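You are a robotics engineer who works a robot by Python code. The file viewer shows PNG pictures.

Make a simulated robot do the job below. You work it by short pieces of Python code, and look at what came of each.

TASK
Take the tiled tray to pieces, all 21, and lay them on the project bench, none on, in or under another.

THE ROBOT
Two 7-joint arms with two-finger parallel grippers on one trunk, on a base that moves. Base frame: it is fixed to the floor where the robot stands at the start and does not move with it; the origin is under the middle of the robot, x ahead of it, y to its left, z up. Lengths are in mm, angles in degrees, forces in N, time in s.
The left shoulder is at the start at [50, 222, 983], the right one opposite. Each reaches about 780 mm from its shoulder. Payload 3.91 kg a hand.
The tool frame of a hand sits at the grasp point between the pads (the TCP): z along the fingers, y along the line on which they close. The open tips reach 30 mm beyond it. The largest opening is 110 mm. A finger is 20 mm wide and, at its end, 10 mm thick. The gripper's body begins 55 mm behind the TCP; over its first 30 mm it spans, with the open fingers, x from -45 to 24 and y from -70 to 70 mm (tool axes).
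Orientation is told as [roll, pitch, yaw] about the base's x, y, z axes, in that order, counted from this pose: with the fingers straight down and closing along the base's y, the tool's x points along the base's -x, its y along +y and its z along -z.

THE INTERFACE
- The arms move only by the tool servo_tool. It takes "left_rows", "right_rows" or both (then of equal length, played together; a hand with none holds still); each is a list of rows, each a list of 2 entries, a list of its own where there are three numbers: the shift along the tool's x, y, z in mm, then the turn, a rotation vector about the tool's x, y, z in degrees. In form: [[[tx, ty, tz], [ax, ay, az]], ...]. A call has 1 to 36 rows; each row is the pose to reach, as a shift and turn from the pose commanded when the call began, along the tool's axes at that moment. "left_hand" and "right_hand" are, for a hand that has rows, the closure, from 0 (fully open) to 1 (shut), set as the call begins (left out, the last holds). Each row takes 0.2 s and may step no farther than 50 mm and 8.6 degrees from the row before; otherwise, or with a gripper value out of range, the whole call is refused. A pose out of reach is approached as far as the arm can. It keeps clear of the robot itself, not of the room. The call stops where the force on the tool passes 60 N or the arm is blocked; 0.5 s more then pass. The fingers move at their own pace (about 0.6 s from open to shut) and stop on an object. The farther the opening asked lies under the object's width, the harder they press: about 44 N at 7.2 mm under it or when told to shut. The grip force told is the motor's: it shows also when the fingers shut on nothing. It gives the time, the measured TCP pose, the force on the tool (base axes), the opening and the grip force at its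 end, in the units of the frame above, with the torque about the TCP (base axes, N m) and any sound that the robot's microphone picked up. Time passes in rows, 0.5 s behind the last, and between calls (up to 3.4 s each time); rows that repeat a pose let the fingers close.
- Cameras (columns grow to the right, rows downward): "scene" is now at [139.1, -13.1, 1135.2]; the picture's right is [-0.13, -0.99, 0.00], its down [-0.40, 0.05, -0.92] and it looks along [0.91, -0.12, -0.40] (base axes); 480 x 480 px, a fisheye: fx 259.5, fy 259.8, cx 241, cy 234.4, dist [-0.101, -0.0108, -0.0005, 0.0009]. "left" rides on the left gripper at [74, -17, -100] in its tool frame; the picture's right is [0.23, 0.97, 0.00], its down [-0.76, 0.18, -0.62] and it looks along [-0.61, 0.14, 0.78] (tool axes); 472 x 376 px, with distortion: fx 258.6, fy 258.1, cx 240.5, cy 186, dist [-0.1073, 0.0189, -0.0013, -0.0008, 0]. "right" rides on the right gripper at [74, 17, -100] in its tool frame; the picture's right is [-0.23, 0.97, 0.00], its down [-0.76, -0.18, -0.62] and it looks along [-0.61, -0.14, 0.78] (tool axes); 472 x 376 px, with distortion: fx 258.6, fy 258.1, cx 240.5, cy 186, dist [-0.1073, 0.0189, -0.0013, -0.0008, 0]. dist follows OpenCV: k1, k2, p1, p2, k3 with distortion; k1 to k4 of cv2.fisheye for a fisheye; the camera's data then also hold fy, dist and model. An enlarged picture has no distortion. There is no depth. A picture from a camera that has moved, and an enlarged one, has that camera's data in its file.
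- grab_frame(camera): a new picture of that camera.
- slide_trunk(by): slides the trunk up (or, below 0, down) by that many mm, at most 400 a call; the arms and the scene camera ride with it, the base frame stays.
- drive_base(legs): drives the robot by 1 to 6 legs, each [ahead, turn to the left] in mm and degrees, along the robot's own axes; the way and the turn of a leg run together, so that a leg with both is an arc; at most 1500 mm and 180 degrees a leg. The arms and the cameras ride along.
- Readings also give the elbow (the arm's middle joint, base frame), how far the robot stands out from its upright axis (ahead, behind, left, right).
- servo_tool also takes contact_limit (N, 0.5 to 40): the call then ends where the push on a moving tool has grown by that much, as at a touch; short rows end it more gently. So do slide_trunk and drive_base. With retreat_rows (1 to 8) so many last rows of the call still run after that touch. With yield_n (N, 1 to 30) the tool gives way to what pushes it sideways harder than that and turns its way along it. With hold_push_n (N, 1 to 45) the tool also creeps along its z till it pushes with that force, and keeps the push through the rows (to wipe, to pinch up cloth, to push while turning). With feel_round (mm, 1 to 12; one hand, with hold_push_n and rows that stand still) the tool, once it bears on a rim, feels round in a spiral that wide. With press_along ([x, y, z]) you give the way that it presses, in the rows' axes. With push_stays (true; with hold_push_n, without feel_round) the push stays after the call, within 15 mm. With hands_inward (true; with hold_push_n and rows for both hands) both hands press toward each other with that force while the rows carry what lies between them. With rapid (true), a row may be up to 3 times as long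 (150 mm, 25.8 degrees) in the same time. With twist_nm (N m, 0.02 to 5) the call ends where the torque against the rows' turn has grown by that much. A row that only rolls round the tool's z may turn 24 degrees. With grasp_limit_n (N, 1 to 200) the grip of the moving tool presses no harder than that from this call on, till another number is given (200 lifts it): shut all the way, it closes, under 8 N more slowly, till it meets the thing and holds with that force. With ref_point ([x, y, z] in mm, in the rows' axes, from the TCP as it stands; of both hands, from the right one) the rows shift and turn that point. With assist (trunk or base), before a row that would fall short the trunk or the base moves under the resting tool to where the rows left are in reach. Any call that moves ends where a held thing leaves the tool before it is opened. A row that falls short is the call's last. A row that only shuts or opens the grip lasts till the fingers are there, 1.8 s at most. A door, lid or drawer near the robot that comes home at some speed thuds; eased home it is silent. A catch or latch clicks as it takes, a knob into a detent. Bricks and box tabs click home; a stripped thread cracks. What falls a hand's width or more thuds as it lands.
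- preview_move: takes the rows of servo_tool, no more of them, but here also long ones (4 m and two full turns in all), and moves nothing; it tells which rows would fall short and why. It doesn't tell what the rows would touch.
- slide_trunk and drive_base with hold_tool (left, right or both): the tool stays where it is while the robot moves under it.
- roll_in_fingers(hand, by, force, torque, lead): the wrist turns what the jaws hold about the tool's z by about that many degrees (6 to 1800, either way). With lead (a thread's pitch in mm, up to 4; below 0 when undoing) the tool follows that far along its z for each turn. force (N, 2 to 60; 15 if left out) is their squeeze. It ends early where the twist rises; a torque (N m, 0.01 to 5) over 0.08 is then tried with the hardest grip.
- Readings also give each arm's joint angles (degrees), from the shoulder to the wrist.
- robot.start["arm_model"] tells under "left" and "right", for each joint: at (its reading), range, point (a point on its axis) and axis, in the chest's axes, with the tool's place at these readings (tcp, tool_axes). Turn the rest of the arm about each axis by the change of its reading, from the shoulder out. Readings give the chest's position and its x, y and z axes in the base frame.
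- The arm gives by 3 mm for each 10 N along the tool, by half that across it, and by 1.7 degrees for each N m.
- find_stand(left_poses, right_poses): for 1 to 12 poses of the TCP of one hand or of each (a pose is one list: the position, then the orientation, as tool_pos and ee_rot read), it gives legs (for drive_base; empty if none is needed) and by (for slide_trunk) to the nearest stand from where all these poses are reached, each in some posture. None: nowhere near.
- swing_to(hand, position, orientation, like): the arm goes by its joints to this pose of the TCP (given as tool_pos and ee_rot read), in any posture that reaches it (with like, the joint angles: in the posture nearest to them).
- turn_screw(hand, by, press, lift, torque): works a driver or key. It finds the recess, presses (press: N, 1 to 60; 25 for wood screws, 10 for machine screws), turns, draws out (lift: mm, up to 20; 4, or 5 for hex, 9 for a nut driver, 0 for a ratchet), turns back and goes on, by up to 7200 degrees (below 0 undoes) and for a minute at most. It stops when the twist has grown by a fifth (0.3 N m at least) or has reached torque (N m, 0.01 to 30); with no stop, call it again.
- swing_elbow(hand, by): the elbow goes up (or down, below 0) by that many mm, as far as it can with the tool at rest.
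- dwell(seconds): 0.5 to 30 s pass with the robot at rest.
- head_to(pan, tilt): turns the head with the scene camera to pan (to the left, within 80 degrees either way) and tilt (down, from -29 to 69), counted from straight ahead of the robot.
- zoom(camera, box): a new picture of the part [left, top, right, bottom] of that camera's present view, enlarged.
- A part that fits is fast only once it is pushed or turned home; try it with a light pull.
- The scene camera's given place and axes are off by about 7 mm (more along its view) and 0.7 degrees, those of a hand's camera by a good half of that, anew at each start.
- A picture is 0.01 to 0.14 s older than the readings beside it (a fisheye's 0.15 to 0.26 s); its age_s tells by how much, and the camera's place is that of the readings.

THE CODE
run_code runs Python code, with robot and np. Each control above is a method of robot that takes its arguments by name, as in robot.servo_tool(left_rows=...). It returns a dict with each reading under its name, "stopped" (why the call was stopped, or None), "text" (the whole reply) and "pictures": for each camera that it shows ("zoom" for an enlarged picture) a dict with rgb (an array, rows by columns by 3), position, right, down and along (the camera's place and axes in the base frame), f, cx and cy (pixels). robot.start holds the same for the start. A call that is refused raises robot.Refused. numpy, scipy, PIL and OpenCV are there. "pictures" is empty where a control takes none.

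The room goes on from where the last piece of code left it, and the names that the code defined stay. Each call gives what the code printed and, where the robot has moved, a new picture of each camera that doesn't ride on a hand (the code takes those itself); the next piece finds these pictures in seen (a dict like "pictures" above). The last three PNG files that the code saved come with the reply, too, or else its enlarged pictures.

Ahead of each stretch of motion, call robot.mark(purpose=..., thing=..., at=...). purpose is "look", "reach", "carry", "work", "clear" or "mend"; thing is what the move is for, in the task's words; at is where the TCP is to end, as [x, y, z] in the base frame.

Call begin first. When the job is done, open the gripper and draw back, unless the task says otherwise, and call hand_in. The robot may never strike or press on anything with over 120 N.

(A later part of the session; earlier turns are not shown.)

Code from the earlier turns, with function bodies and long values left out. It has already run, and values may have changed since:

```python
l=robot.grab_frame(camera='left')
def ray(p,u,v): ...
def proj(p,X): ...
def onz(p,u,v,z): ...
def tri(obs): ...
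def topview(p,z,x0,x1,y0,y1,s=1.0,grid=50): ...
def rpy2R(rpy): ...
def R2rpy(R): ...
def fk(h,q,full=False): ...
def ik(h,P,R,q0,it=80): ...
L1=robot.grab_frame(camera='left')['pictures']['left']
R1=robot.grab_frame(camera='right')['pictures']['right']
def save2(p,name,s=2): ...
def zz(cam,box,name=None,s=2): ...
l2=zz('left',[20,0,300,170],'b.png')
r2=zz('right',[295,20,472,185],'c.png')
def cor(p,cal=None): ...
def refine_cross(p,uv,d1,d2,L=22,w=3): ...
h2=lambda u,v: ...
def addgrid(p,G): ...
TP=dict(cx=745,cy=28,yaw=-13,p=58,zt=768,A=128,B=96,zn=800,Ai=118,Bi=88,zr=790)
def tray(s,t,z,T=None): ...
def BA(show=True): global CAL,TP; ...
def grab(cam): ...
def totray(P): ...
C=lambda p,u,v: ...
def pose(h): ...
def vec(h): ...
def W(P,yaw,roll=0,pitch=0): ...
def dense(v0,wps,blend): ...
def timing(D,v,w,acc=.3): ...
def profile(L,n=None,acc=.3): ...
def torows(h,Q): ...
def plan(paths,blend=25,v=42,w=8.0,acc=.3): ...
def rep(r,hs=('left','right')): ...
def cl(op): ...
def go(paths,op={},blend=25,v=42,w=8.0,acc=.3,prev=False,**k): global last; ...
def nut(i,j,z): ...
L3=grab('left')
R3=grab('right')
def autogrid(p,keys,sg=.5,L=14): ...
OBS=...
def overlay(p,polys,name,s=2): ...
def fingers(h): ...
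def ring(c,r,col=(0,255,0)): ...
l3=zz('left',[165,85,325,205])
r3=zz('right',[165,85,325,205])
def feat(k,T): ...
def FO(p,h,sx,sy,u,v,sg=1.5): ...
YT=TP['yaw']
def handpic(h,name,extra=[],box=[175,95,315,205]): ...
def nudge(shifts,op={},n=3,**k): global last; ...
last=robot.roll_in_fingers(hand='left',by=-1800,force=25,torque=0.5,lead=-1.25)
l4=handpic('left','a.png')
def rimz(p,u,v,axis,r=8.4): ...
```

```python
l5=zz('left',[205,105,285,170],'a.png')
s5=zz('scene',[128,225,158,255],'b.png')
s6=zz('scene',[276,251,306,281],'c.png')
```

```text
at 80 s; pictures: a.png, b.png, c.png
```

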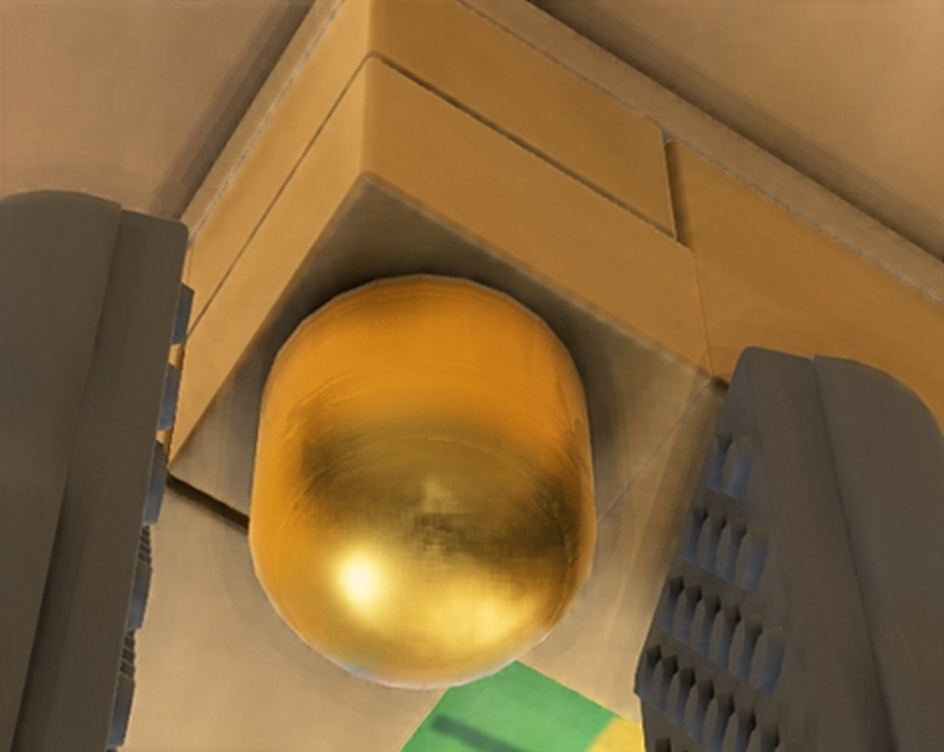

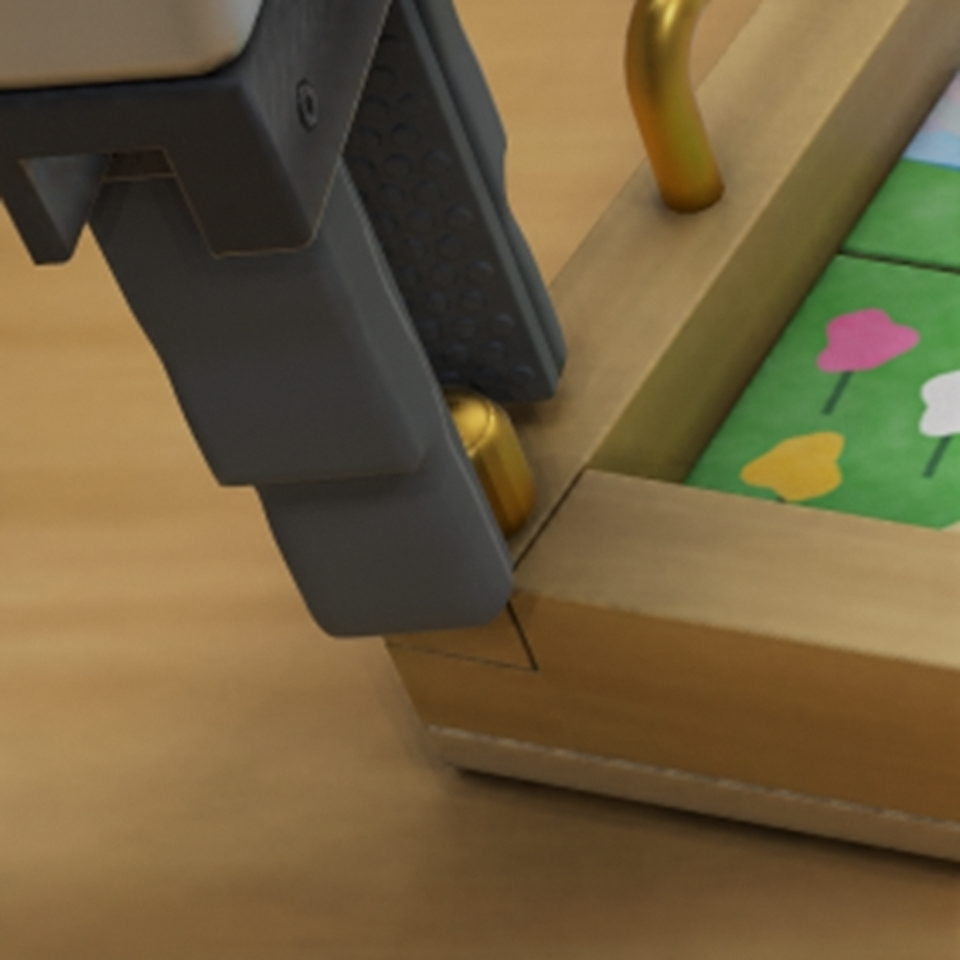

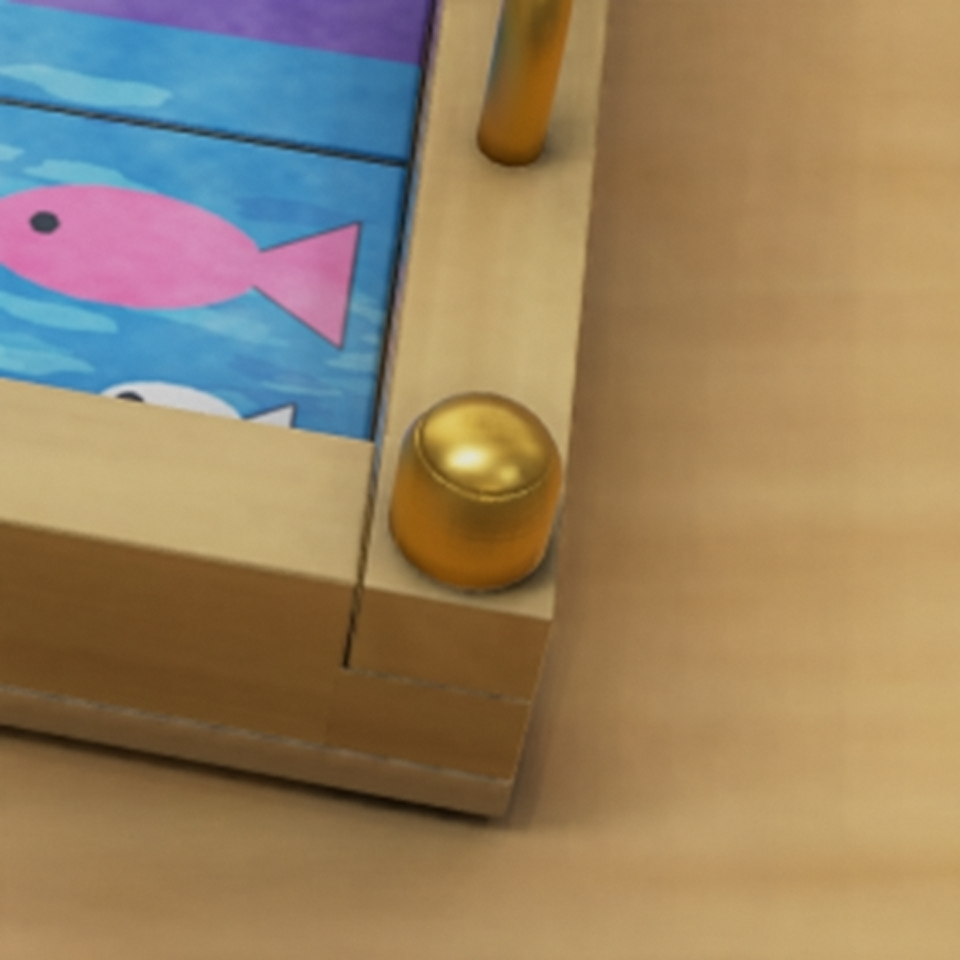

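```python
robot.mark(purpose='work',thing='near left cap of the tiled tray',at=nut(1,-1,838).tolist())
nudge({'left':[0,0,-3.0]},op={'left':0},n=5,grasp_limit_n=200)
def line(h,d,n,hold=2,rot=[0,0,0],**k):
    global last
    Rr=pose(h)[1]
    rows=[[(Rr.T@np.array(d,float)*min(1,(i+1)/n)).tolist(),(np.array(rot,float)*min(1,(i+1)/n)).tolist()] for i in range(n+hold)]
    last=robot.servo_tool(**{h+'_rows':rows},**k); rep(last); return last
line('left',[0,0,6],4,contact_limit=9)
l5=zz('left',[195,105,295,180],'a.png')
s5=zz('scene',[118,215,178,275],'b.png')
```

```text
left [681.3 180.5 833.5] [  0.1  -0.4 -83.6] F [-1.4  0.9  4.7] T [-0.03, 0.01, 0.01] open 15.8 grip 44.3 q [82, 46, -73, 109, -91, 102, 159]
t 81.0 chest [263.8, 0.8, 987.0] ["left joints allow a turn about the tool's z of: [330.0, -10.0]"]
left [681.2 181.8 834.8] [  0.   -0.3 -83.6] F [ 0.2 -1.3 -6.4] T [0.02, 0.01, 0.01] open 15.8 grip 44.2 q [82, 46, -73, 109, -91, 102, 159]
right [ 817.5 -111.7  831.2] [  -0.2    0.4 -103.1] F [-2.1  0.   0.4] T [0.06, 0.06, 0.02] open 16.1 grip 25.6 q [108, 16, -118, 65, -64, 78, -35]
t 82.4 chest [264.3, 0.9, 987.0] ["left joints allow a turn about the tool's z of: [330.0, -10.0]"]
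at 82 s; pictures: scene, a.png, b.png
```

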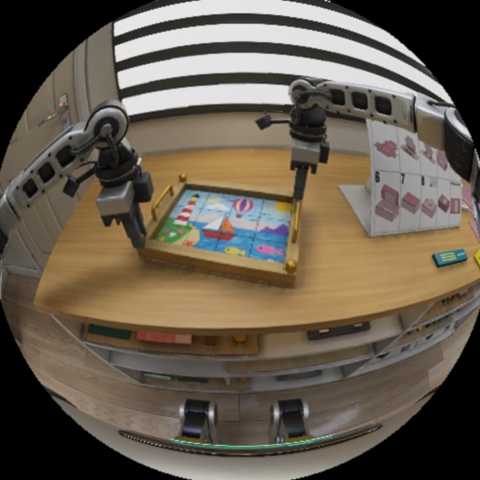

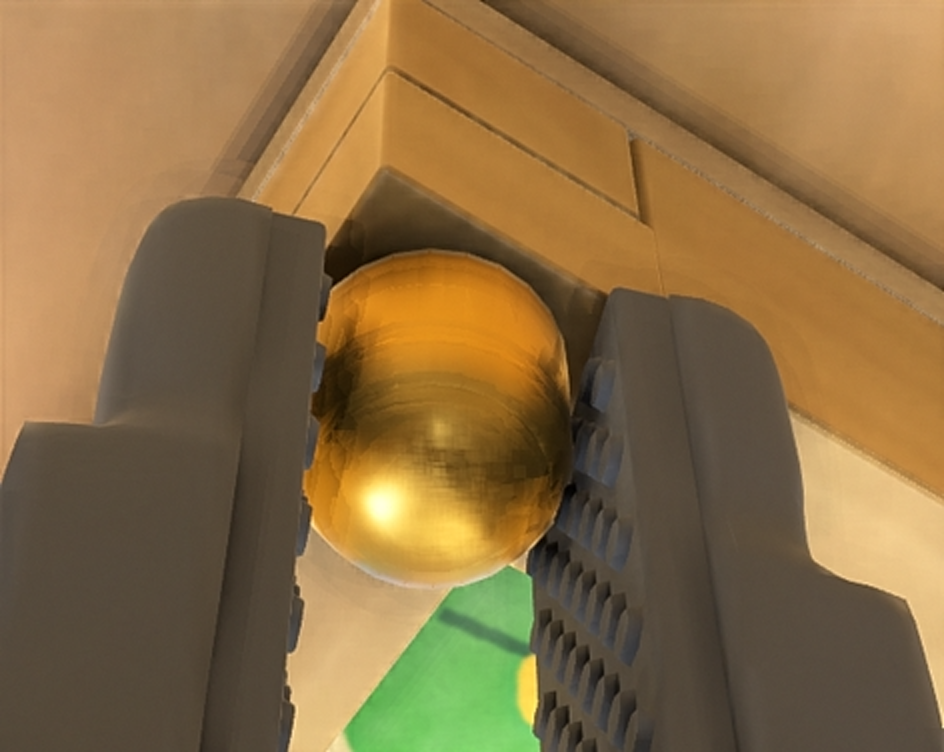

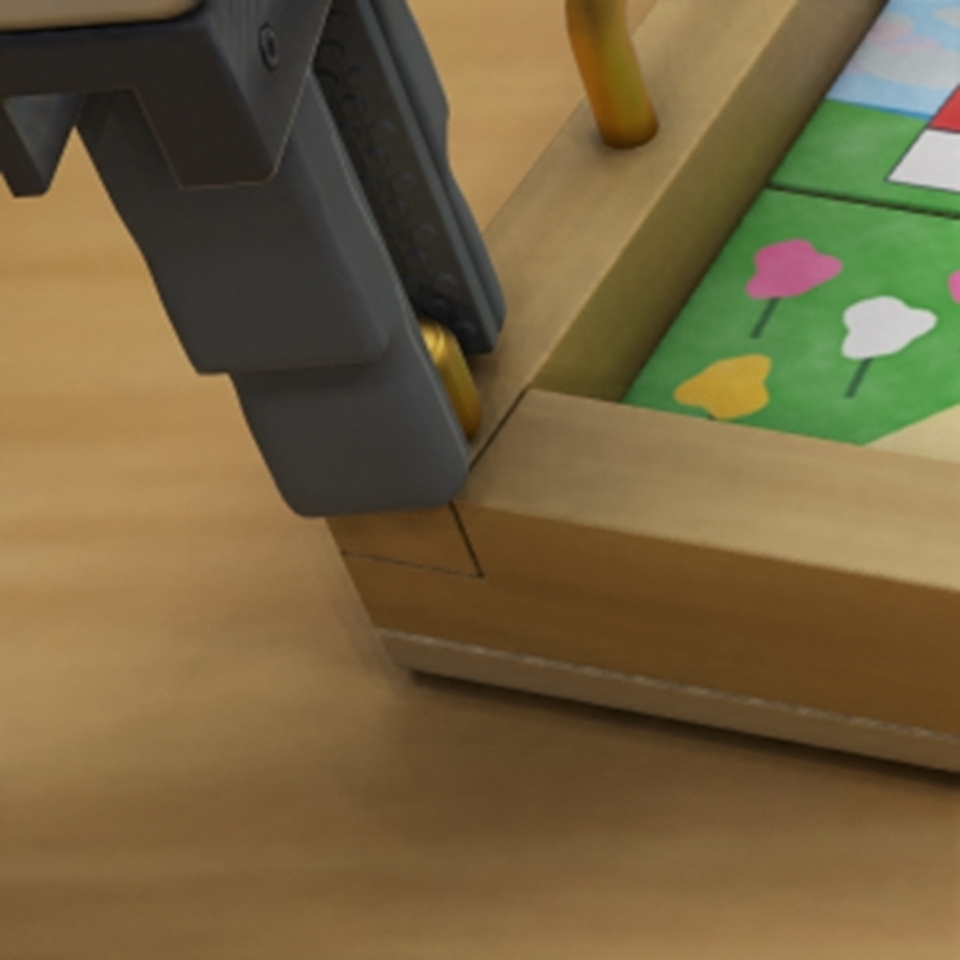

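```python
line('left',[0,0,-3],4,hold=3,rot=[0,0,-8])
print(last['text'])
l5=zz('left',[195,105,295,180],'a.png')
```

```text
left [682.6 180.9 833.7] [ -0.1  -0.2 -75.8] F [-1.   0.1 -3.6] T [-0.02, 0.02, 0.0] open 15.8 grip 44.0 q [82, 46, -73, 109, -91, 102, 167]
right [ 817.3 -111.6  831.2] [  -0.1    0.4 -103.1] F [ 0.6  0.  -1.3] T [-0.01, 0.03, 0.02] open 16.1 grip 26.1 q [108, 16, -118, 65, -64, 78, -35]
t 83.9 chest [264.1, 1.0, 987.0] ["left joints allow a turn about the tool's z of: [330.0, 0.0]"]
time: 83.9
left_tool_pos: [682.6, 180.9, 833.7]
left_ee_rot: [-0.1, -0.2, -75.8]
left_ft_force: [-1.0, 0.1, -3.6]
left_mean force: [-1.05, -0.27, -3.76]
left_wrist_torque: [-0.02, 0.02, 0.0]
left_opening: 15.8
left_grasp_force: 44.0
left_joint angles: [82.3, 45.8, -73.3, 109.1, -91.4, 102.1, 166.6]
left_elbow: [533.1, 420.5, 965.4]
right_tool_pos: [817.3, -111.6, 831.2]
right_ee_rot: [-0.1, 0.4, -103.1]
right_ft_force: [0.6, 0.0, -1.3]
right_mean force: [-0.21, -0.13, 0.11]
right_wrist_torque: [-0.01, 0.03, 0.02]
right_opening: 16.1
right_grasp_force: 26.1
right_joint angles: [108.5, 16.1, -117.8, 64.7, -63.6, 78.2, -35.3]
right_elbow: [592.0, -289.2, 1067.9]
left joints allow a turn about the tool's z of: [330.0, 0.0]
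trunk travel left (down, up): [-229.0, 254.0]
robot x, y, heading: [264.9, 0.9, -0.1]
stands out: [614.0, 293.0, 489.0, 362.0]
chest position: [264.1, 1.0, 987.0]
chest axes: [[1.0, 0.0, -0.0001], [0.0, 1.0, -0.0001], [0.0001, 0.0001, 1.0]]
head pan, tilt: [-0.1, 45.0]
stops so far: 1
at 84 s; pictures: scene, a.png
```

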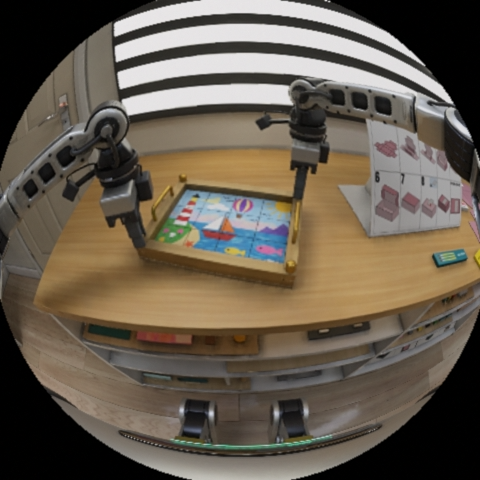

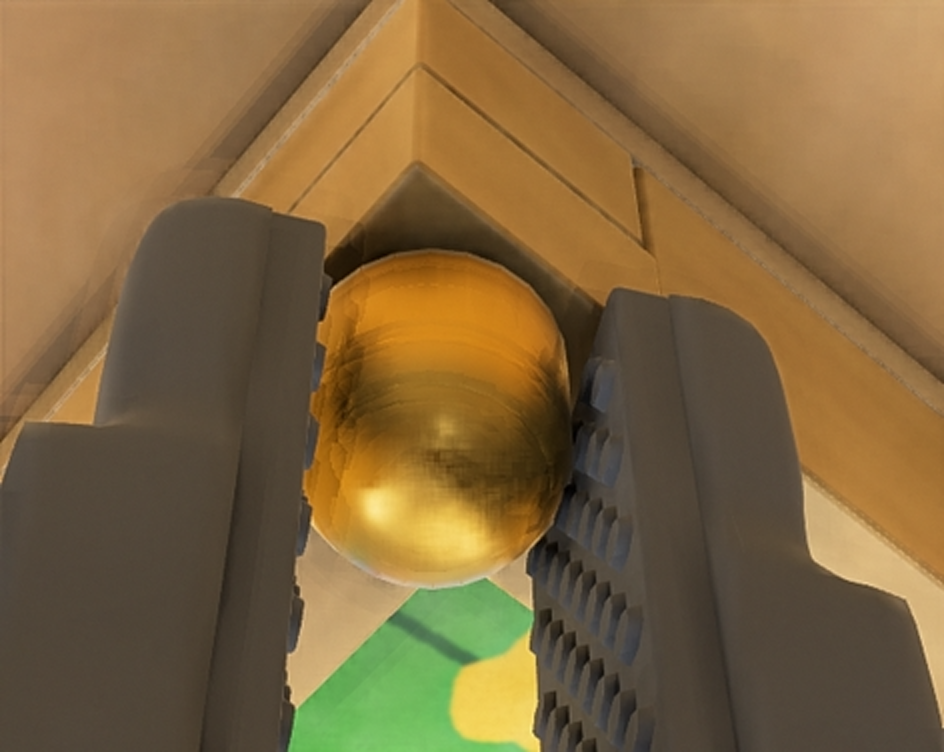

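```python
robot.mark(purpose='reach',thing='tiled tray, to hold it down',at=tray(-3,0,812).tolist())
p={'right':[W(nut(-1,1,866),YT-88),W(tray(-40,25,868),YT-20),W(tray(-3,0,850),YT),W(tray(-3,0,817),YT)]}
go(p,prev=True,blend=[12,25,15])
nudge({'right':[0,0,0]},op={'right':28},n=1)
go(p,blend=[12,25,15])
R5=grab('right'); save2(R5,'r.png')
```

```text
15 every row is in reach
right [ 817.5 -111.6  831.2] [  -0.1    0.4 -103.2] F [ 0.7  0.2 -0.2] T [0.03, 0.02, 0.03] open 28.3 grip 0.1 q [108, 16, -118, 65, -64, 78, -35]
t 84.5 chest [264.1, 1.0, 987.0] ["right joints allow a turn about the tool's z of: [220.0, -140.0]"]
right [747.9  31.2 816. ] [  0.   -0.1 -12.8] F [ 0.1 -0.6 -0.7] T [-0.01, 0.0, -0.02] open 28.3 grip 0.1 q [104, 2, -107, 70, -71, 80, -104]
t 87.9 chest [262.8, -1.1, 986.1] ["right joints allow a turn about the tool's z of: [290.0, -70.0]"]
at 88 s; pictures: scene, r.png
```

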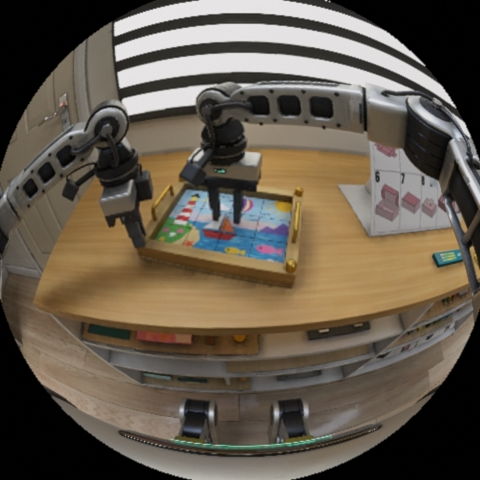

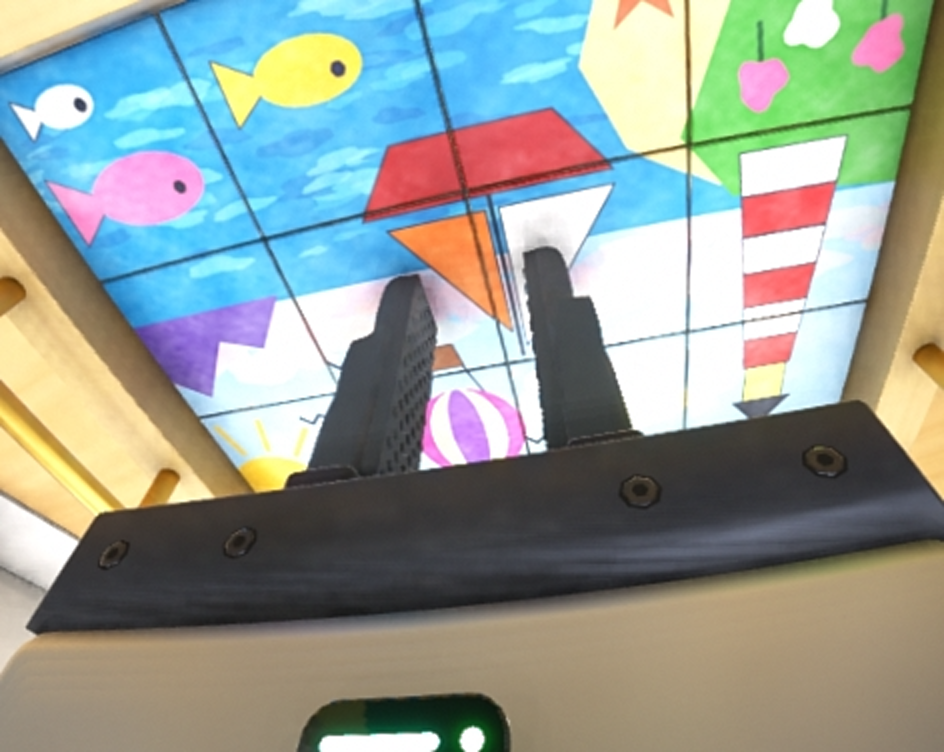

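```python
robot.mark(purpose='work',thing='tiled tray, held down while its near left cap is pulled',at=nut(1,-1,850).tolist())
last=robot.servo_tool(right_rows=[[[0,0,0],[0,0,0]]]*4,hold_push_n=30,push_stays=True); rep(last)
line('left',[0,0,14],7,contact_limit=18)
l5=zz('left',[195,105,295,180],'a.png')
s5=zz('scene',[118,215,178,275],'b.png')
```

```text
left [682.6 180.9 833.7] [  0.1  -0.4 -75.8] F [ 3.9  0.3 -5.9] T [0.05, 0.0, -0.02] open 15.8 grip 44.1 q [82, 46, -73, 109, -92, 102, 166]
right [747.9  31.  811.8] [  0.1  -0.3 -12.8] F [-3.4 -2.6 29.2] T [-0.28, 0.29, 0.07] open 28.4 grip 0.3 q [103, 2, -107, 70, -72, 80, -104]
t 88.9 chest [262.9, 0.3, 986.1] ["right joints allow a turn about the tool's z of: [290.0, -70.0]"]
left [680.4 181.1 847.8] [  0.1  -0.3 -75.8] F [-0.1 -0.1 -0.2] T [0.01, 0.0, 0.0] open 15.8 grip 44.1 q [86, 46, -75, 108, -89, 102, 167]
right [747.9  31.  811.8] [  0.1  -0.3 -12.8] F [-2.1 -3.4 30.5] T [-0.26, 0.24, 0.05] open 28.4 grip 0.1 q [103, 2, -107, 69, -72, 80, -104]
t 91.5 chest [262.5, 0.2, 986.0] ["left joints allow a turn about the tool's z of: [330.0, 0.0]", 'heard: pop']
at 92 s; pictures: scene, a.png, b.png
```

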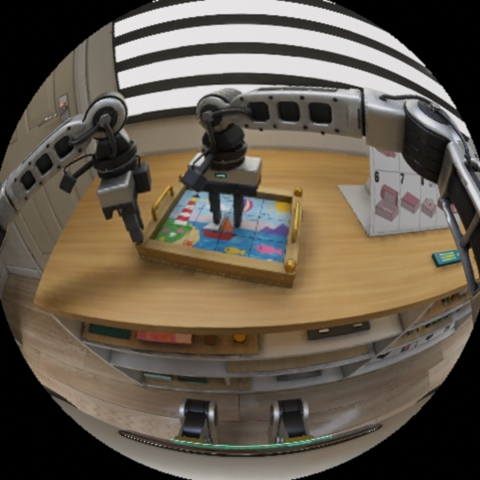

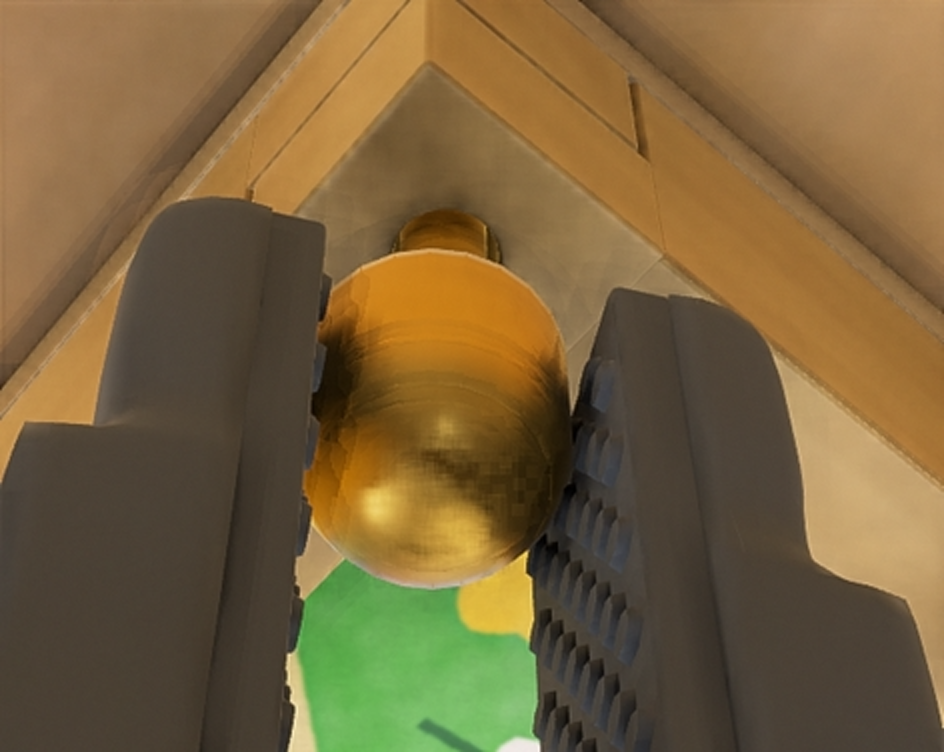

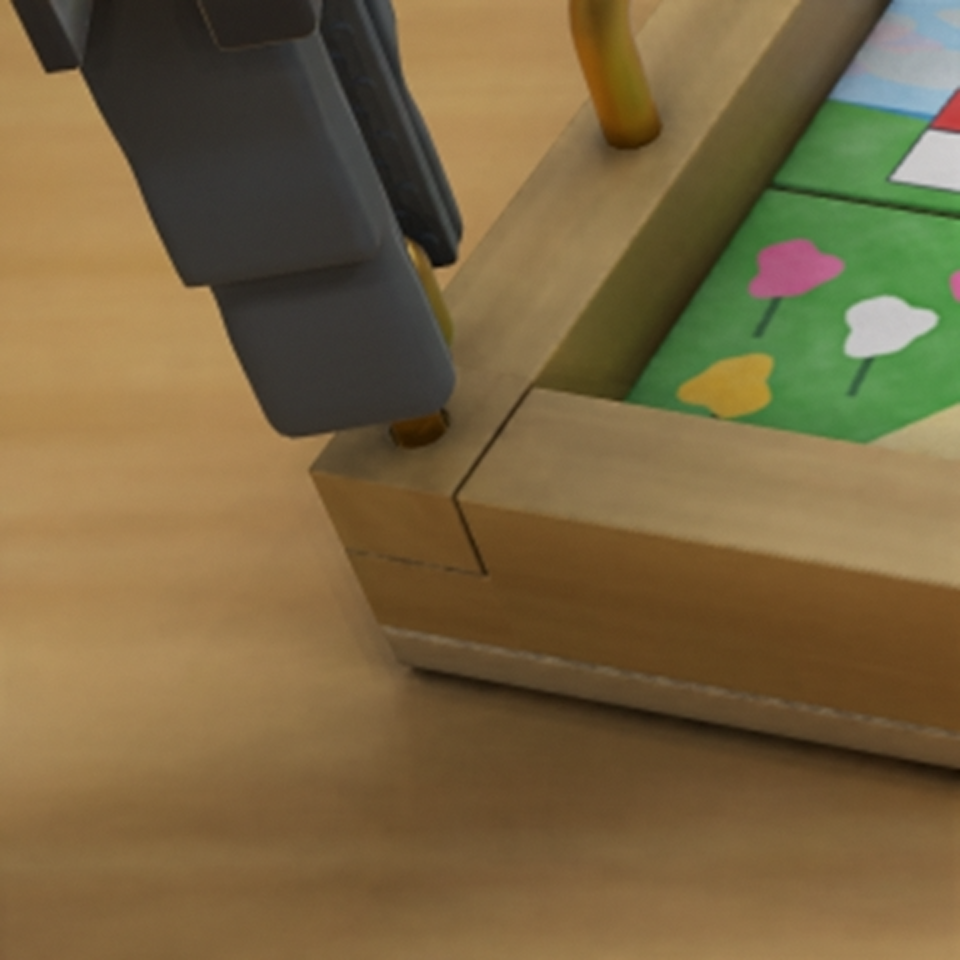

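```python
robot.mark(purpose='carry',thing='near left corner pin',at=[895,320,795])
go({'left':[W(nut(1,-1,885),vec('left')[5])]},v=16,contact_limit=10)
l6=zz('left',[185,75,305,185],'a.png')
s6=zz('scene',[105,195,175,265],'b.png')
```

```text
left [682.5 181.6 884.1] [  0.1  -0.3 -75.8] F [-0.6 -0.7  0. ] T [0.02, 0.0, 0.02] open 15.8 grip 43.9 q [96, 46, -80, 106, -82, 102, 166]
t 93.4 chest [261.9, -0.5, 984.9] ["left joints allow a turn about the tool's z of: [340.0, 0.0]"]
at 93 s; pictures: scene, a.png, b.png
```

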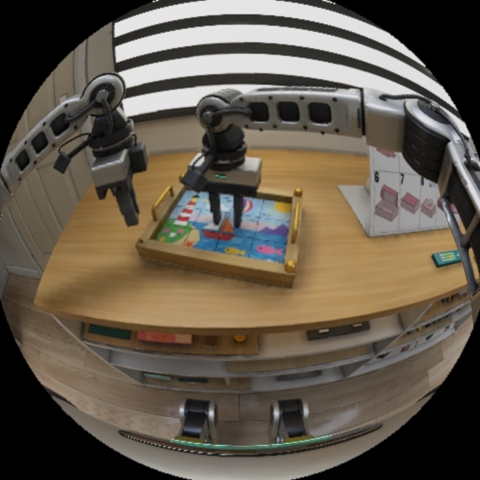

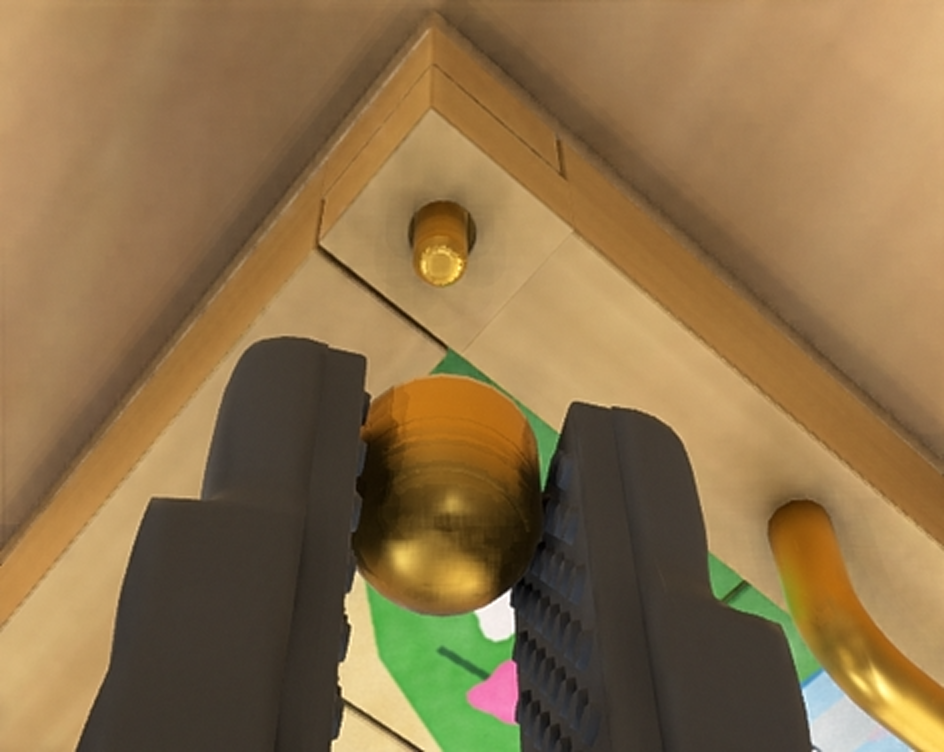

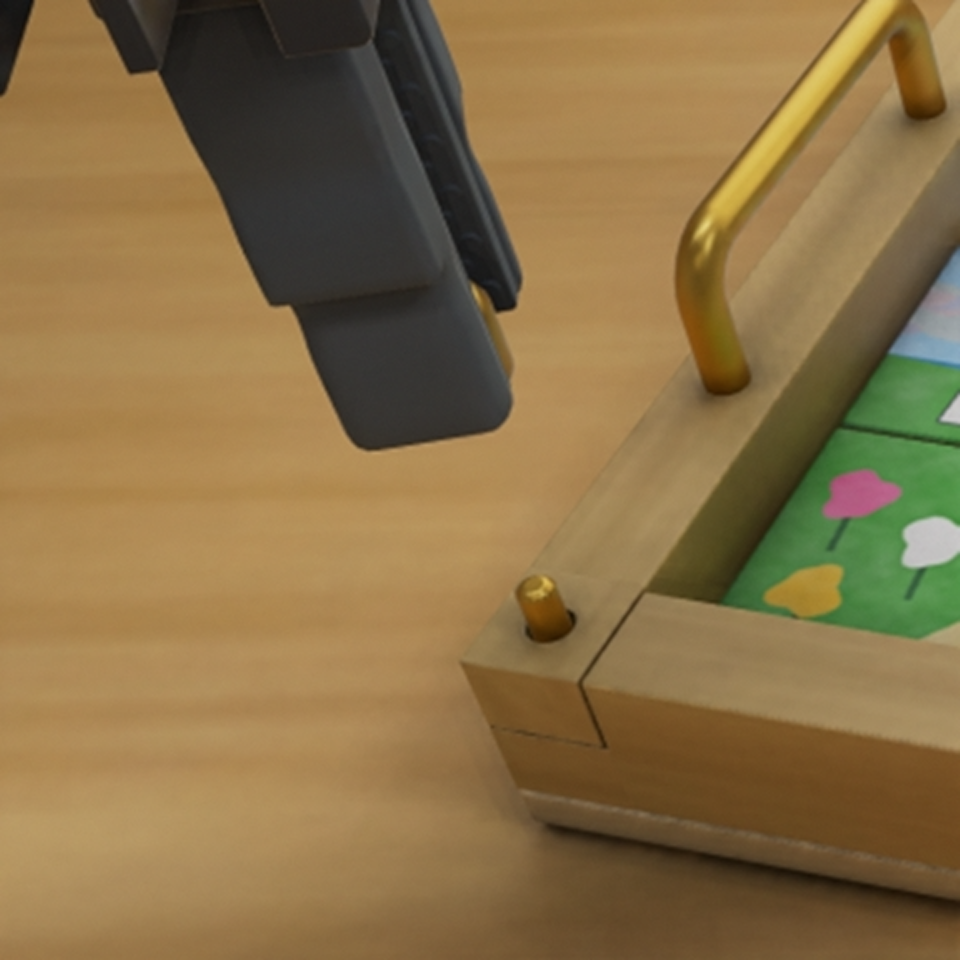

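```python
robot.mark(purpose='carry',thing='near left cap',at=[590,295,798])
ZB=762.6
go({'left':[W([610,270,870],262),W([590,295,840],255),W([590,295,804],255)]},blend=[30,15])
go({'left':[W([590,295,794],255)]},v=4,acc=1,contact_limit=2.5)
l6=zz('left',[185,75,305,185],'a.png')
```

```text
left [589.4 293.8 805.3] [  -0.1    0.1 -104.7] F [ 0.7  0.  -1. ] T [0.0, -0.01, -0.01] open 15.8 grip 44.5 q [84, 77, -81, 130, -89, 93, 127]
t 95.2 chest [261.9, -0.5, 985.1] ["left joints allow a turn about the tool's z of: [300.0, -40.0]"]
left [590.6 295.2 793.3] [   0.2    0.1 -105.2] F [-0.3  0.1 -0.4] T [0.01, -0.02, -0.02] open 15.8 grip 44.0 q [82, 77, -82, 129, -91, 92, 127]
t 96.3 chest [261.9, -0.5, 985.1] ["left joints allow a turn about the tool's z of: [290.0, -40.0]"]
at 96 s; pictures: scene, a.png
```

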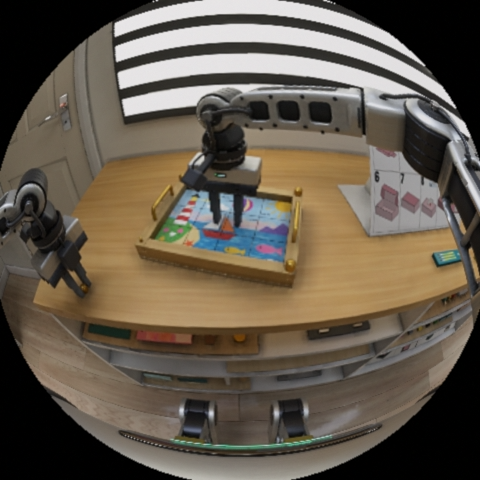

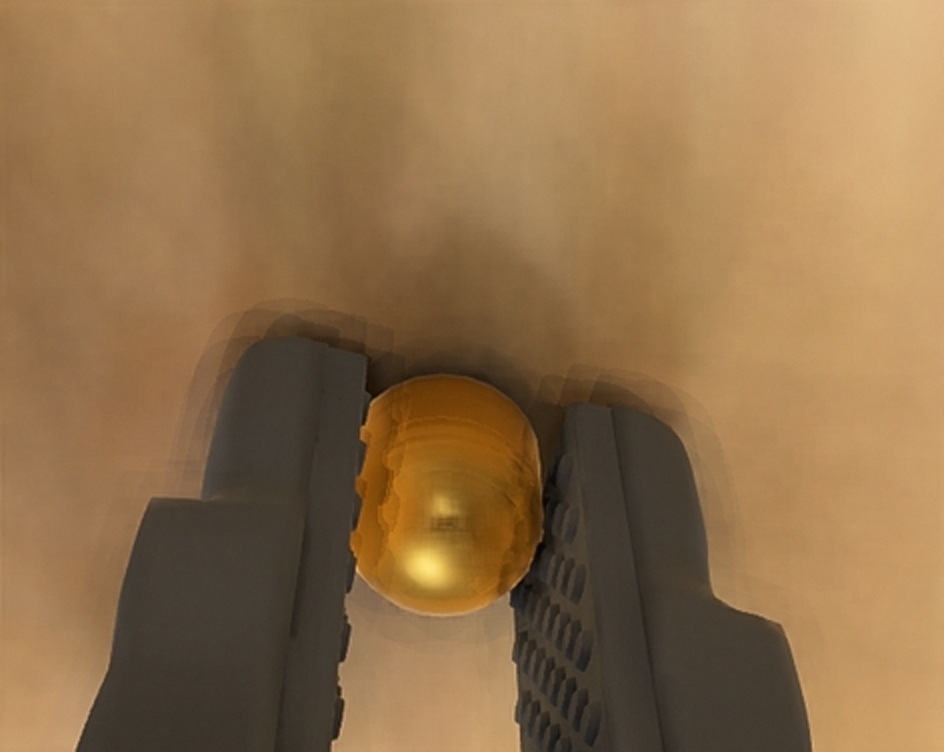

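```python
line('left',[0,0,-8],4,hold=1,contact_limit=2.5)
l6=zz('left',[185,75,305,185],'a.png')
```

```text
left [590.4 294.3 793.3] [   0.2    0.1 -105.2] F [ 0.7 -0.2  0.3] T [0.0, 0.05, 0.01] open 15.8 grip 44.2 q [82, 77, -82, 129, -91, 92, 127]
right [747.9  31.1 811.8] [  0.1  -0.3 -12.8] F [-1.9 -2.5 29.5] T [-0.29, 0.29, 0.05] open 28.4 grip 0.5 q [103, 2, -107, 69, -72, 80, -104]
t 97.4 chest [261.9, -0.5, 985.1] ["left joints allow a turn about the tool's z of: [290.0, -40.0]", "stopped in row 3 (left hand): the force on the tool changed by as much as was asked; the commanded pose now lies on the row's line, as far along as the tool got"]
at 97 s; pictures: scene, a.png
```

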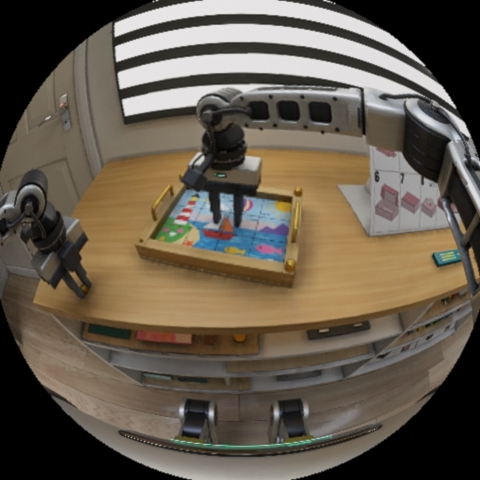

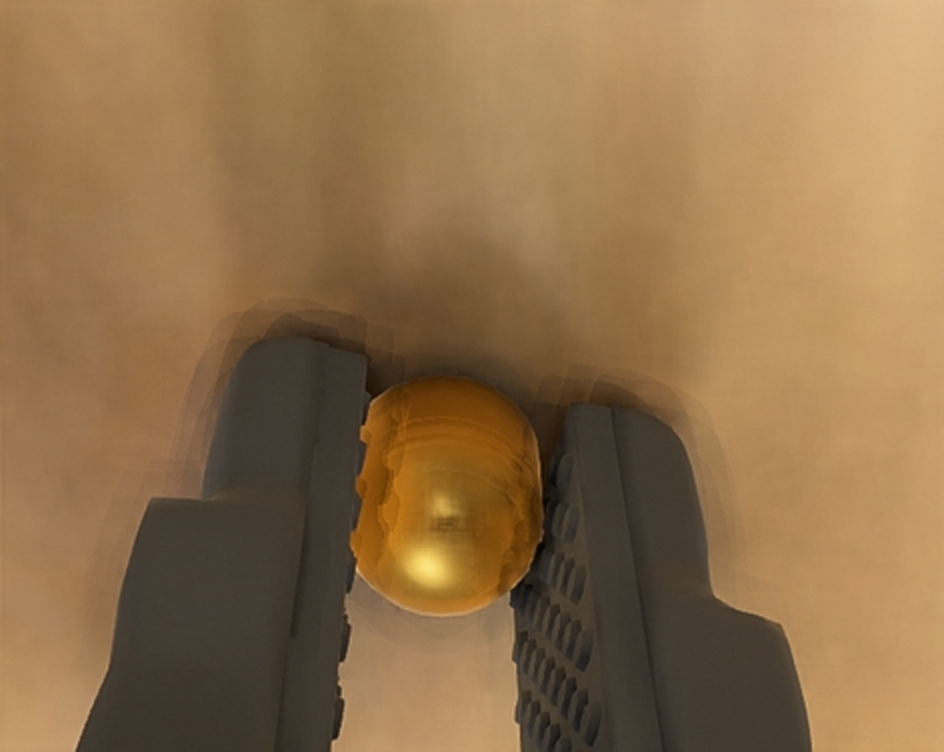

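```python
ZB=758.0
def gridfit(p,keys,L=14,apply=False):
    q=cor(p); A=[];B=[]
    for i,j in keys:
        X=feat(('G',i,j),TP); uv=proj(q,X)[0]
        d1=proj(q,tray(i*TP['p']+5,j*TP['p'],TP['zt']))[0]-uv; d2=proj(q,tray(i*TP['p'],j*TP['p']+5,TP['zt']))[0]-uv
        r=refine_cross(p,uv,d1,d2,L=L,w=4)
        if np.abs(r-uv).max()>0:
            Y=onz(q,*r,TP['zt']); print((i,j),totray(Y)-totray(X),end=' '); A.append(X);B.append(Y)
    print()
R6=grab('right'); gridfit(R6,[(1,-.5),(0,-.5),(-1,-.5),(1,.5),(0,.5)])
def release(h,op):
    global last
    last=robot.servo_tool(**{h+'_rows':[[[0,0,0],[0,0,0]]],h+'_hand':cl(op)}); rep(last,[h])
p={'left':[W([592,294,872],252),W(nut(1,1,872)+[-25,22,0],222),W(nut(1,1,848),220)]}
go(p,prev=True,blend=[35,25])
robot.mark(purpose='clear',thing='near left cap',at=[592,294,860])
release('left',32)
robot.mark(purpose='reach',thing='far left cap',at=nut(1,1,831).tolist())
go(p,blend=[35,25])
l4=handpic('left','a.png',[ring(nut(1,1,TP['zr']),8.4)]+fingers('left'))
```

```text
(0, -0.5) [ 1.3 -2.   0. ] (-1, -0.5) [ 1.2 -2.1  0. ] (1, 0.5) [ 1.1 -1.9  0. ] (0, 0.5) [ 1. -2.  0.] 
12 every row is in reach
left [591.1 294.6 794.4] [  -0.3    0.1 -105.2] F [-0.4 -1.1  0.2] T [0.02, -0.01, 0.01] open 31.7 grip 0.2 q [82, 77, -82, 129, -91, 92, 126]
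t 97.9 chest [262.0, -0.5, 985.1] ["left joints allow a turn about the tool's z of: [290.0, -40.0]"]
left [872.2 138.9 849.2] [   0.3   -0.1 -139.8] F [ 0.4 -0.7  0. ] T [-0.02, -0.01, 0.0] open 31.7 grip 0.1 q [93, 9, -82, 36, -95, 97, 67]
t 100.7 chest [262.0, -0.6, 984.7] ["left joints allow a turn about the tool's z of: [240.0, -100.0]"]
at 101 s; pictures: scene, a.png
```

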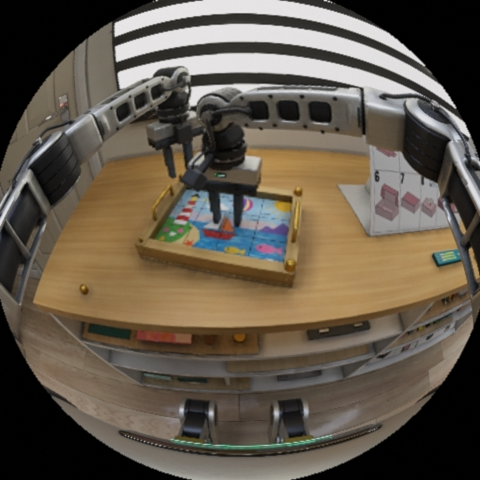

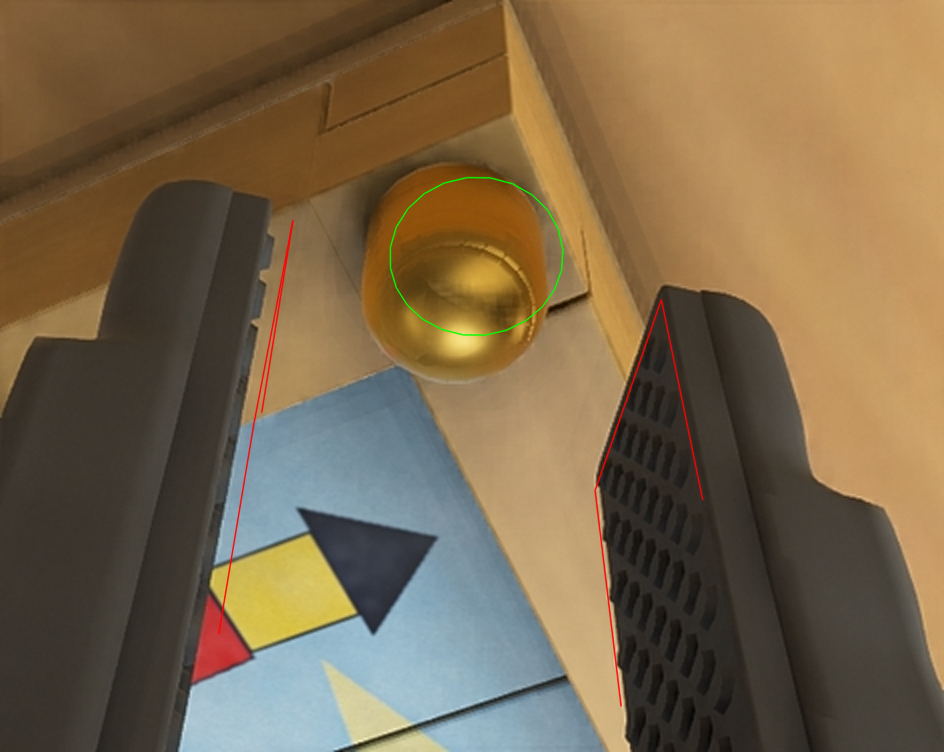

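```python
g=robot.grab_frame(camera='left'); print([k for k in g.keys()]); print(g['text'][:600])
def mount(p,h,rd):
    Rr=rpy2R(rd[h+'_ee_rot']); return Rr.T@(p['position']-np.array(rd[h+'_tool_pos'])), Rr.T@np.c_[p['right'],p['down'],p['along']]
print(mount(g['pictures']['left'],'left',last)[0])
print(mount(l['pictures']['left'],'left',robot.start)[0])
for p in (L1,L3,R1,R3,R5,R6,l3,r3): print(p['cam'],p['tool'][1].T@(p['position']-p['tool'][0]))
```

```text
['stopped', 'text', 'taken', 'pictures']
taken
[  74.3  -16.3 -100.9]
[  74.1  -16.5 -100.8]
left [  74.8  -16.3 -102.3]
left [  73.9  -15.5 -101.3]
right [ 73.8  16.  -98. ]
right [  73.    16.4 -100.4]
right [  74.2   17.2 -100.3]
right [  74.5   17.3 -100.5]
left [  73.9  -15.5 -101.3]
right [  73.    16.4 -100.4]
at 101 s; pictures: none, as the robot has not moved
```

```python
MA={'left':np.array([[0.2258,0.9742,0],[-0.7612,0.1765,-0.624],[-0.608,0.1408,0.7814]]).T,'right':np.array([[-0.2258,0.9742,0],[-0.7612,-0.1765,-0.624],[-0.608,-0.1408,0.7814]]).T}
MP={'left':np.array([74.2,-16.4,-100.7]),'right':np.array([74.2,16.4,-100.7])}
ax3=lambda p:np.c_[p['right'],p['down'],p['along']]
def norm(p,Ab):
    h=p['cam']; P,Rr=p['tool']; A=Rr@MA[h]@Ab.T@ax3(p)
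    p['right'],p['down'],p['along']=A.T; p['position']=P+Rr@MP[h]; return p
gl=g['pictures']['left']
for z_,b_ in[(l2,L1),(r2,R1),(l3,L3),(r3,R3),(l4,gl)]: norm(z_,ax3(b_))
for b_ in(L1,R1,L3,R3,R5,R6): norm(b_,ax3(b_))
_zz,_grab=zz,grab
def grab(cam):
    p=_grab(cam); return p if cam=='scene' else norm(p,ax3(p))
def zz(cam,box,name=None,s=2):
    p=_zz(cam,box,name,s); return p if cam=='scene' else norm(p,ax3(_grab(cam)))
FO(l4,'left',1,-1,270,198);FO(l4,'left',1,1,665,286);FO(l4,'left',-1,1,595,482)
OBS=[(p,k,uv,sg*(2.5 if k[0]!='F' and p['cam']!='scene' and not getattr(BA,'w',0) else 1)) for p,k,uv,sg in OBS]; BA.w=1
s=BA()
overlay(l4,[ring(nut(1,1,TP['zr']),8.4)]+fingers('left'),'a.png')
gridfit(R6,[(1,-.5),(0,-.5),(-1,-.5),(1,.5),(0,.5)])
print(onz(cor(l4),*h2(510,115),798.2), tray(137.7,108.6,798.2))
```

```text
{'cx': (749.21, 0.47), 'cy': (34.57, 0.38), 'yaw': (-12.74, 0.15), 'p': (58.41, 0.18), 'zt': (781.55, 1.64), 'A': (127.52, 0.42), 'B': (98.42, 0.45), 'zn': (805.56, 1.68), 'Ai': (116.84, 0.41), 'Bi': (88.59, 0.45), 'zr': (798.09, 1.69), 'fo': (1.1, 0.16), 'fz': (30.97, 1.66), 'fx': (10.11, 0.14)}
scene [-1.06, 4.13, 1.08, 0.21, -0.59, 0.3]
left [-1.93, 0.1, -0.18, 0.35, 0.14, -0.08]
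right [-1.01, 2.62, 0.52, 0.57, 0.08, -0.14]
rms 0.46506444506495453 max 2.2847052484342787
(1, -0.5) [-0.  -0.6  0. ] (0, -0.5) [ 0.2 -0.6  0. ] (-1, -0.5) [ 0.3 -0.8  0. ] (1, 0.5) [-0.3 -0.9  0. ] (0, 0.5) [-0.  -0.8  0. ] 
[884.9 145.5 798.2] [885.5 144.9 798.2]
at 101 s; pictures: a.png
```

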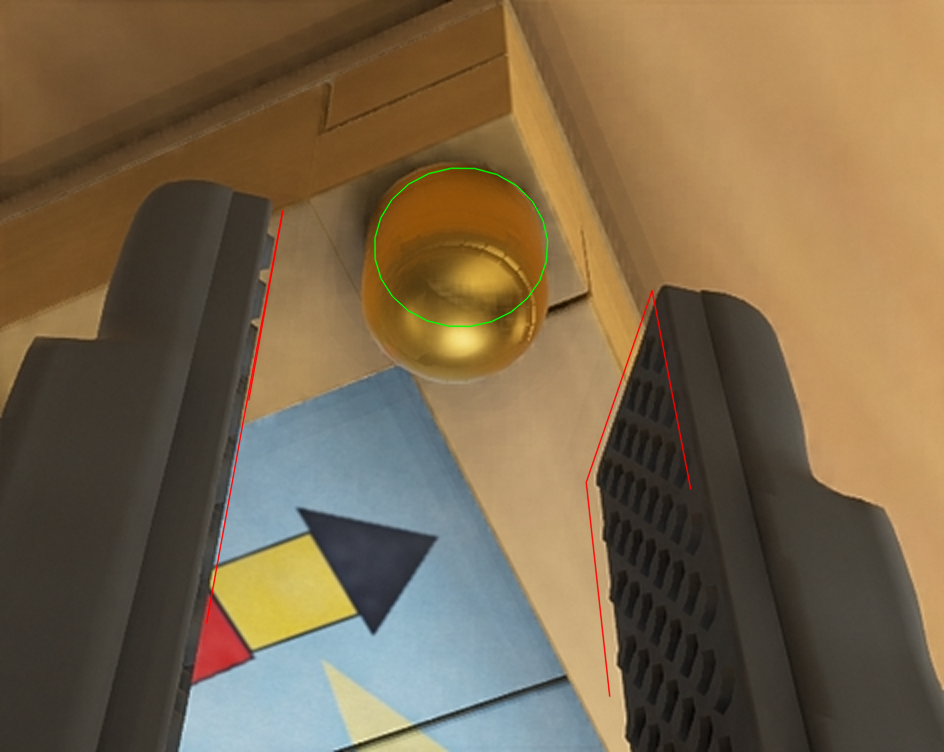

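```python
YT=TP['yaw']
def grip(h,N):
    global last
    last=robot.servo_tool(**{h+'_rows':[[[0,0,0],[0,0,0]]],h+'_hand':1.0},grasp_limit_n=N); rep(last,[h])
def pullcap(h,i,j,yaw):
    go({h:[W(nut(i,j,830.5),yaw)]},v=12)
    assert np.linalg.norm(vec(h)[:2]-nut(i,j,0)[:2])<2.5 and abs(last[h+'_ft_force'][2])<3
    robot.mark(purpose='work',thing='cap, pulled off its post',at=nut(i,j,850).tolist())
    grip(h,200); zg=vec(h)[2]
    assert 13<last[h+'_opening']<18
    line(h,[0,0,19],5,hold=0,contact_limit=24)
    assert not last['stopped'] and abs(last[h+'_ft_force'][2])<2.5 and 13<last[h+'_opening']<18
    return zg
def touch(h,depth=8,lim=2.5):
    line(h,[0,0,-depth],max(2,int(depth/2.5)),hold=1,contact_limit=lim); return last['stopped']
zg=pullcap('left',1,1,220)
robot.mark(purpose='carry',thing='far left cap',at=[880,222,zg-40])
go({'left':[W(nut(1,1,858)+[2,8,0],220),W([880,222,850],220),W([880,222,zg-40.2+3],220)]},blend=[8,30])
print(touch('left'))
l6=zz('left',[165,65,325,195],'a.png')
```

```text
left [875.1 136.3 830. ] [  -0.2    0.3 -140.2] F [1.5 0.8 1.4] T [-0.04, -0.04, 0.01] open 31.7 grip 0.1 q [91, 8, -83, 35, -96, 95, 66]
t 101.9 chest [261.9, -0.5, 984.8] ["left joints allow a turn about the tool's z of: [230.0, -100.0]"]
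left [873.4 137.1 829.8] [  -0.2    0.4 -140.2] F [-2.   0.9  1.4] T [0.05, 0.05, -0.01] open 15.8 grip 43.9 q [91, 9, -83, 36, -96, 96, 67]
t 102.4 chest [261.7, -0.5, 984.7] ["left joints allow a turn about the tool's z of: [230.0, -100.0]"]
left [874.8 134.9 847.2] [  -0.1    0.4 -140.2] F [-0.2  0.2  0.6] T [-0.01, 0.01, -0.02] open 15.8 grip 44.0 q [93, 8, -82, 34, -95, 97, 66]
right [748.   31.1 811.8] [  0.1  -0.3 -12.9] F [-2.  -2.8 30.7] T [-0.25, 0.26, 0.12] open 28.4 grip 0.8 q [103, 2, -107, 69, -72, 80, -104]
t 103.8 chest [262.0, -0.6, 984.7] ["left joints allow a turn about the tool's z of: [230.0, -100.0]", 'heard: pop']
left [879.4 223.9 793. ] [   0.2   -0.2 -139.8] F [ 0.1 -0.6 -0.4] T [-0.04, -0.03, -0.01] open 15.8 grip 44.1 q [88, 18, -83, 37, -96, 92, 59]
t 105.4 chest [262.0, -0.5, 984.7] ["left joints allow a turn about the tool's z of: [230.0, -110.0]"]
left [879.8 223.4 788.8] [   0.2   -0.1 -139.8] F [0.2 0.2 1.1] T [0.03, -0.04, -0.02] open 15.8 grip 44.1 q [87, 19, -83, 38, -96, 92, 59]
right [748.   31.1 811.8] [  0.1  -0.3 -12.9] F [-1.7 -2.5 30.3] T [-0.26, 0.26, 0.09] open 28.4 grip 0.7 q [103, 2, -107, 69, -72, 80, -104]
t 106.6 chest [261.9, -0.5, 984.7] ["left joints allow a turn about the tool's z of: [230.0, -110.0]", "stopped in row 3 (left hand): the force on the tool changed by as much as was asked; the commanded pose now lies on the row's line, as far along as the tool got"]
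stopped in row 3 (left hand): the force on the tool changed by as much as was asked; the commanded pose now lies on the row's line, as far along as the tool got
at 107 s; pictures: scene, a.png
```

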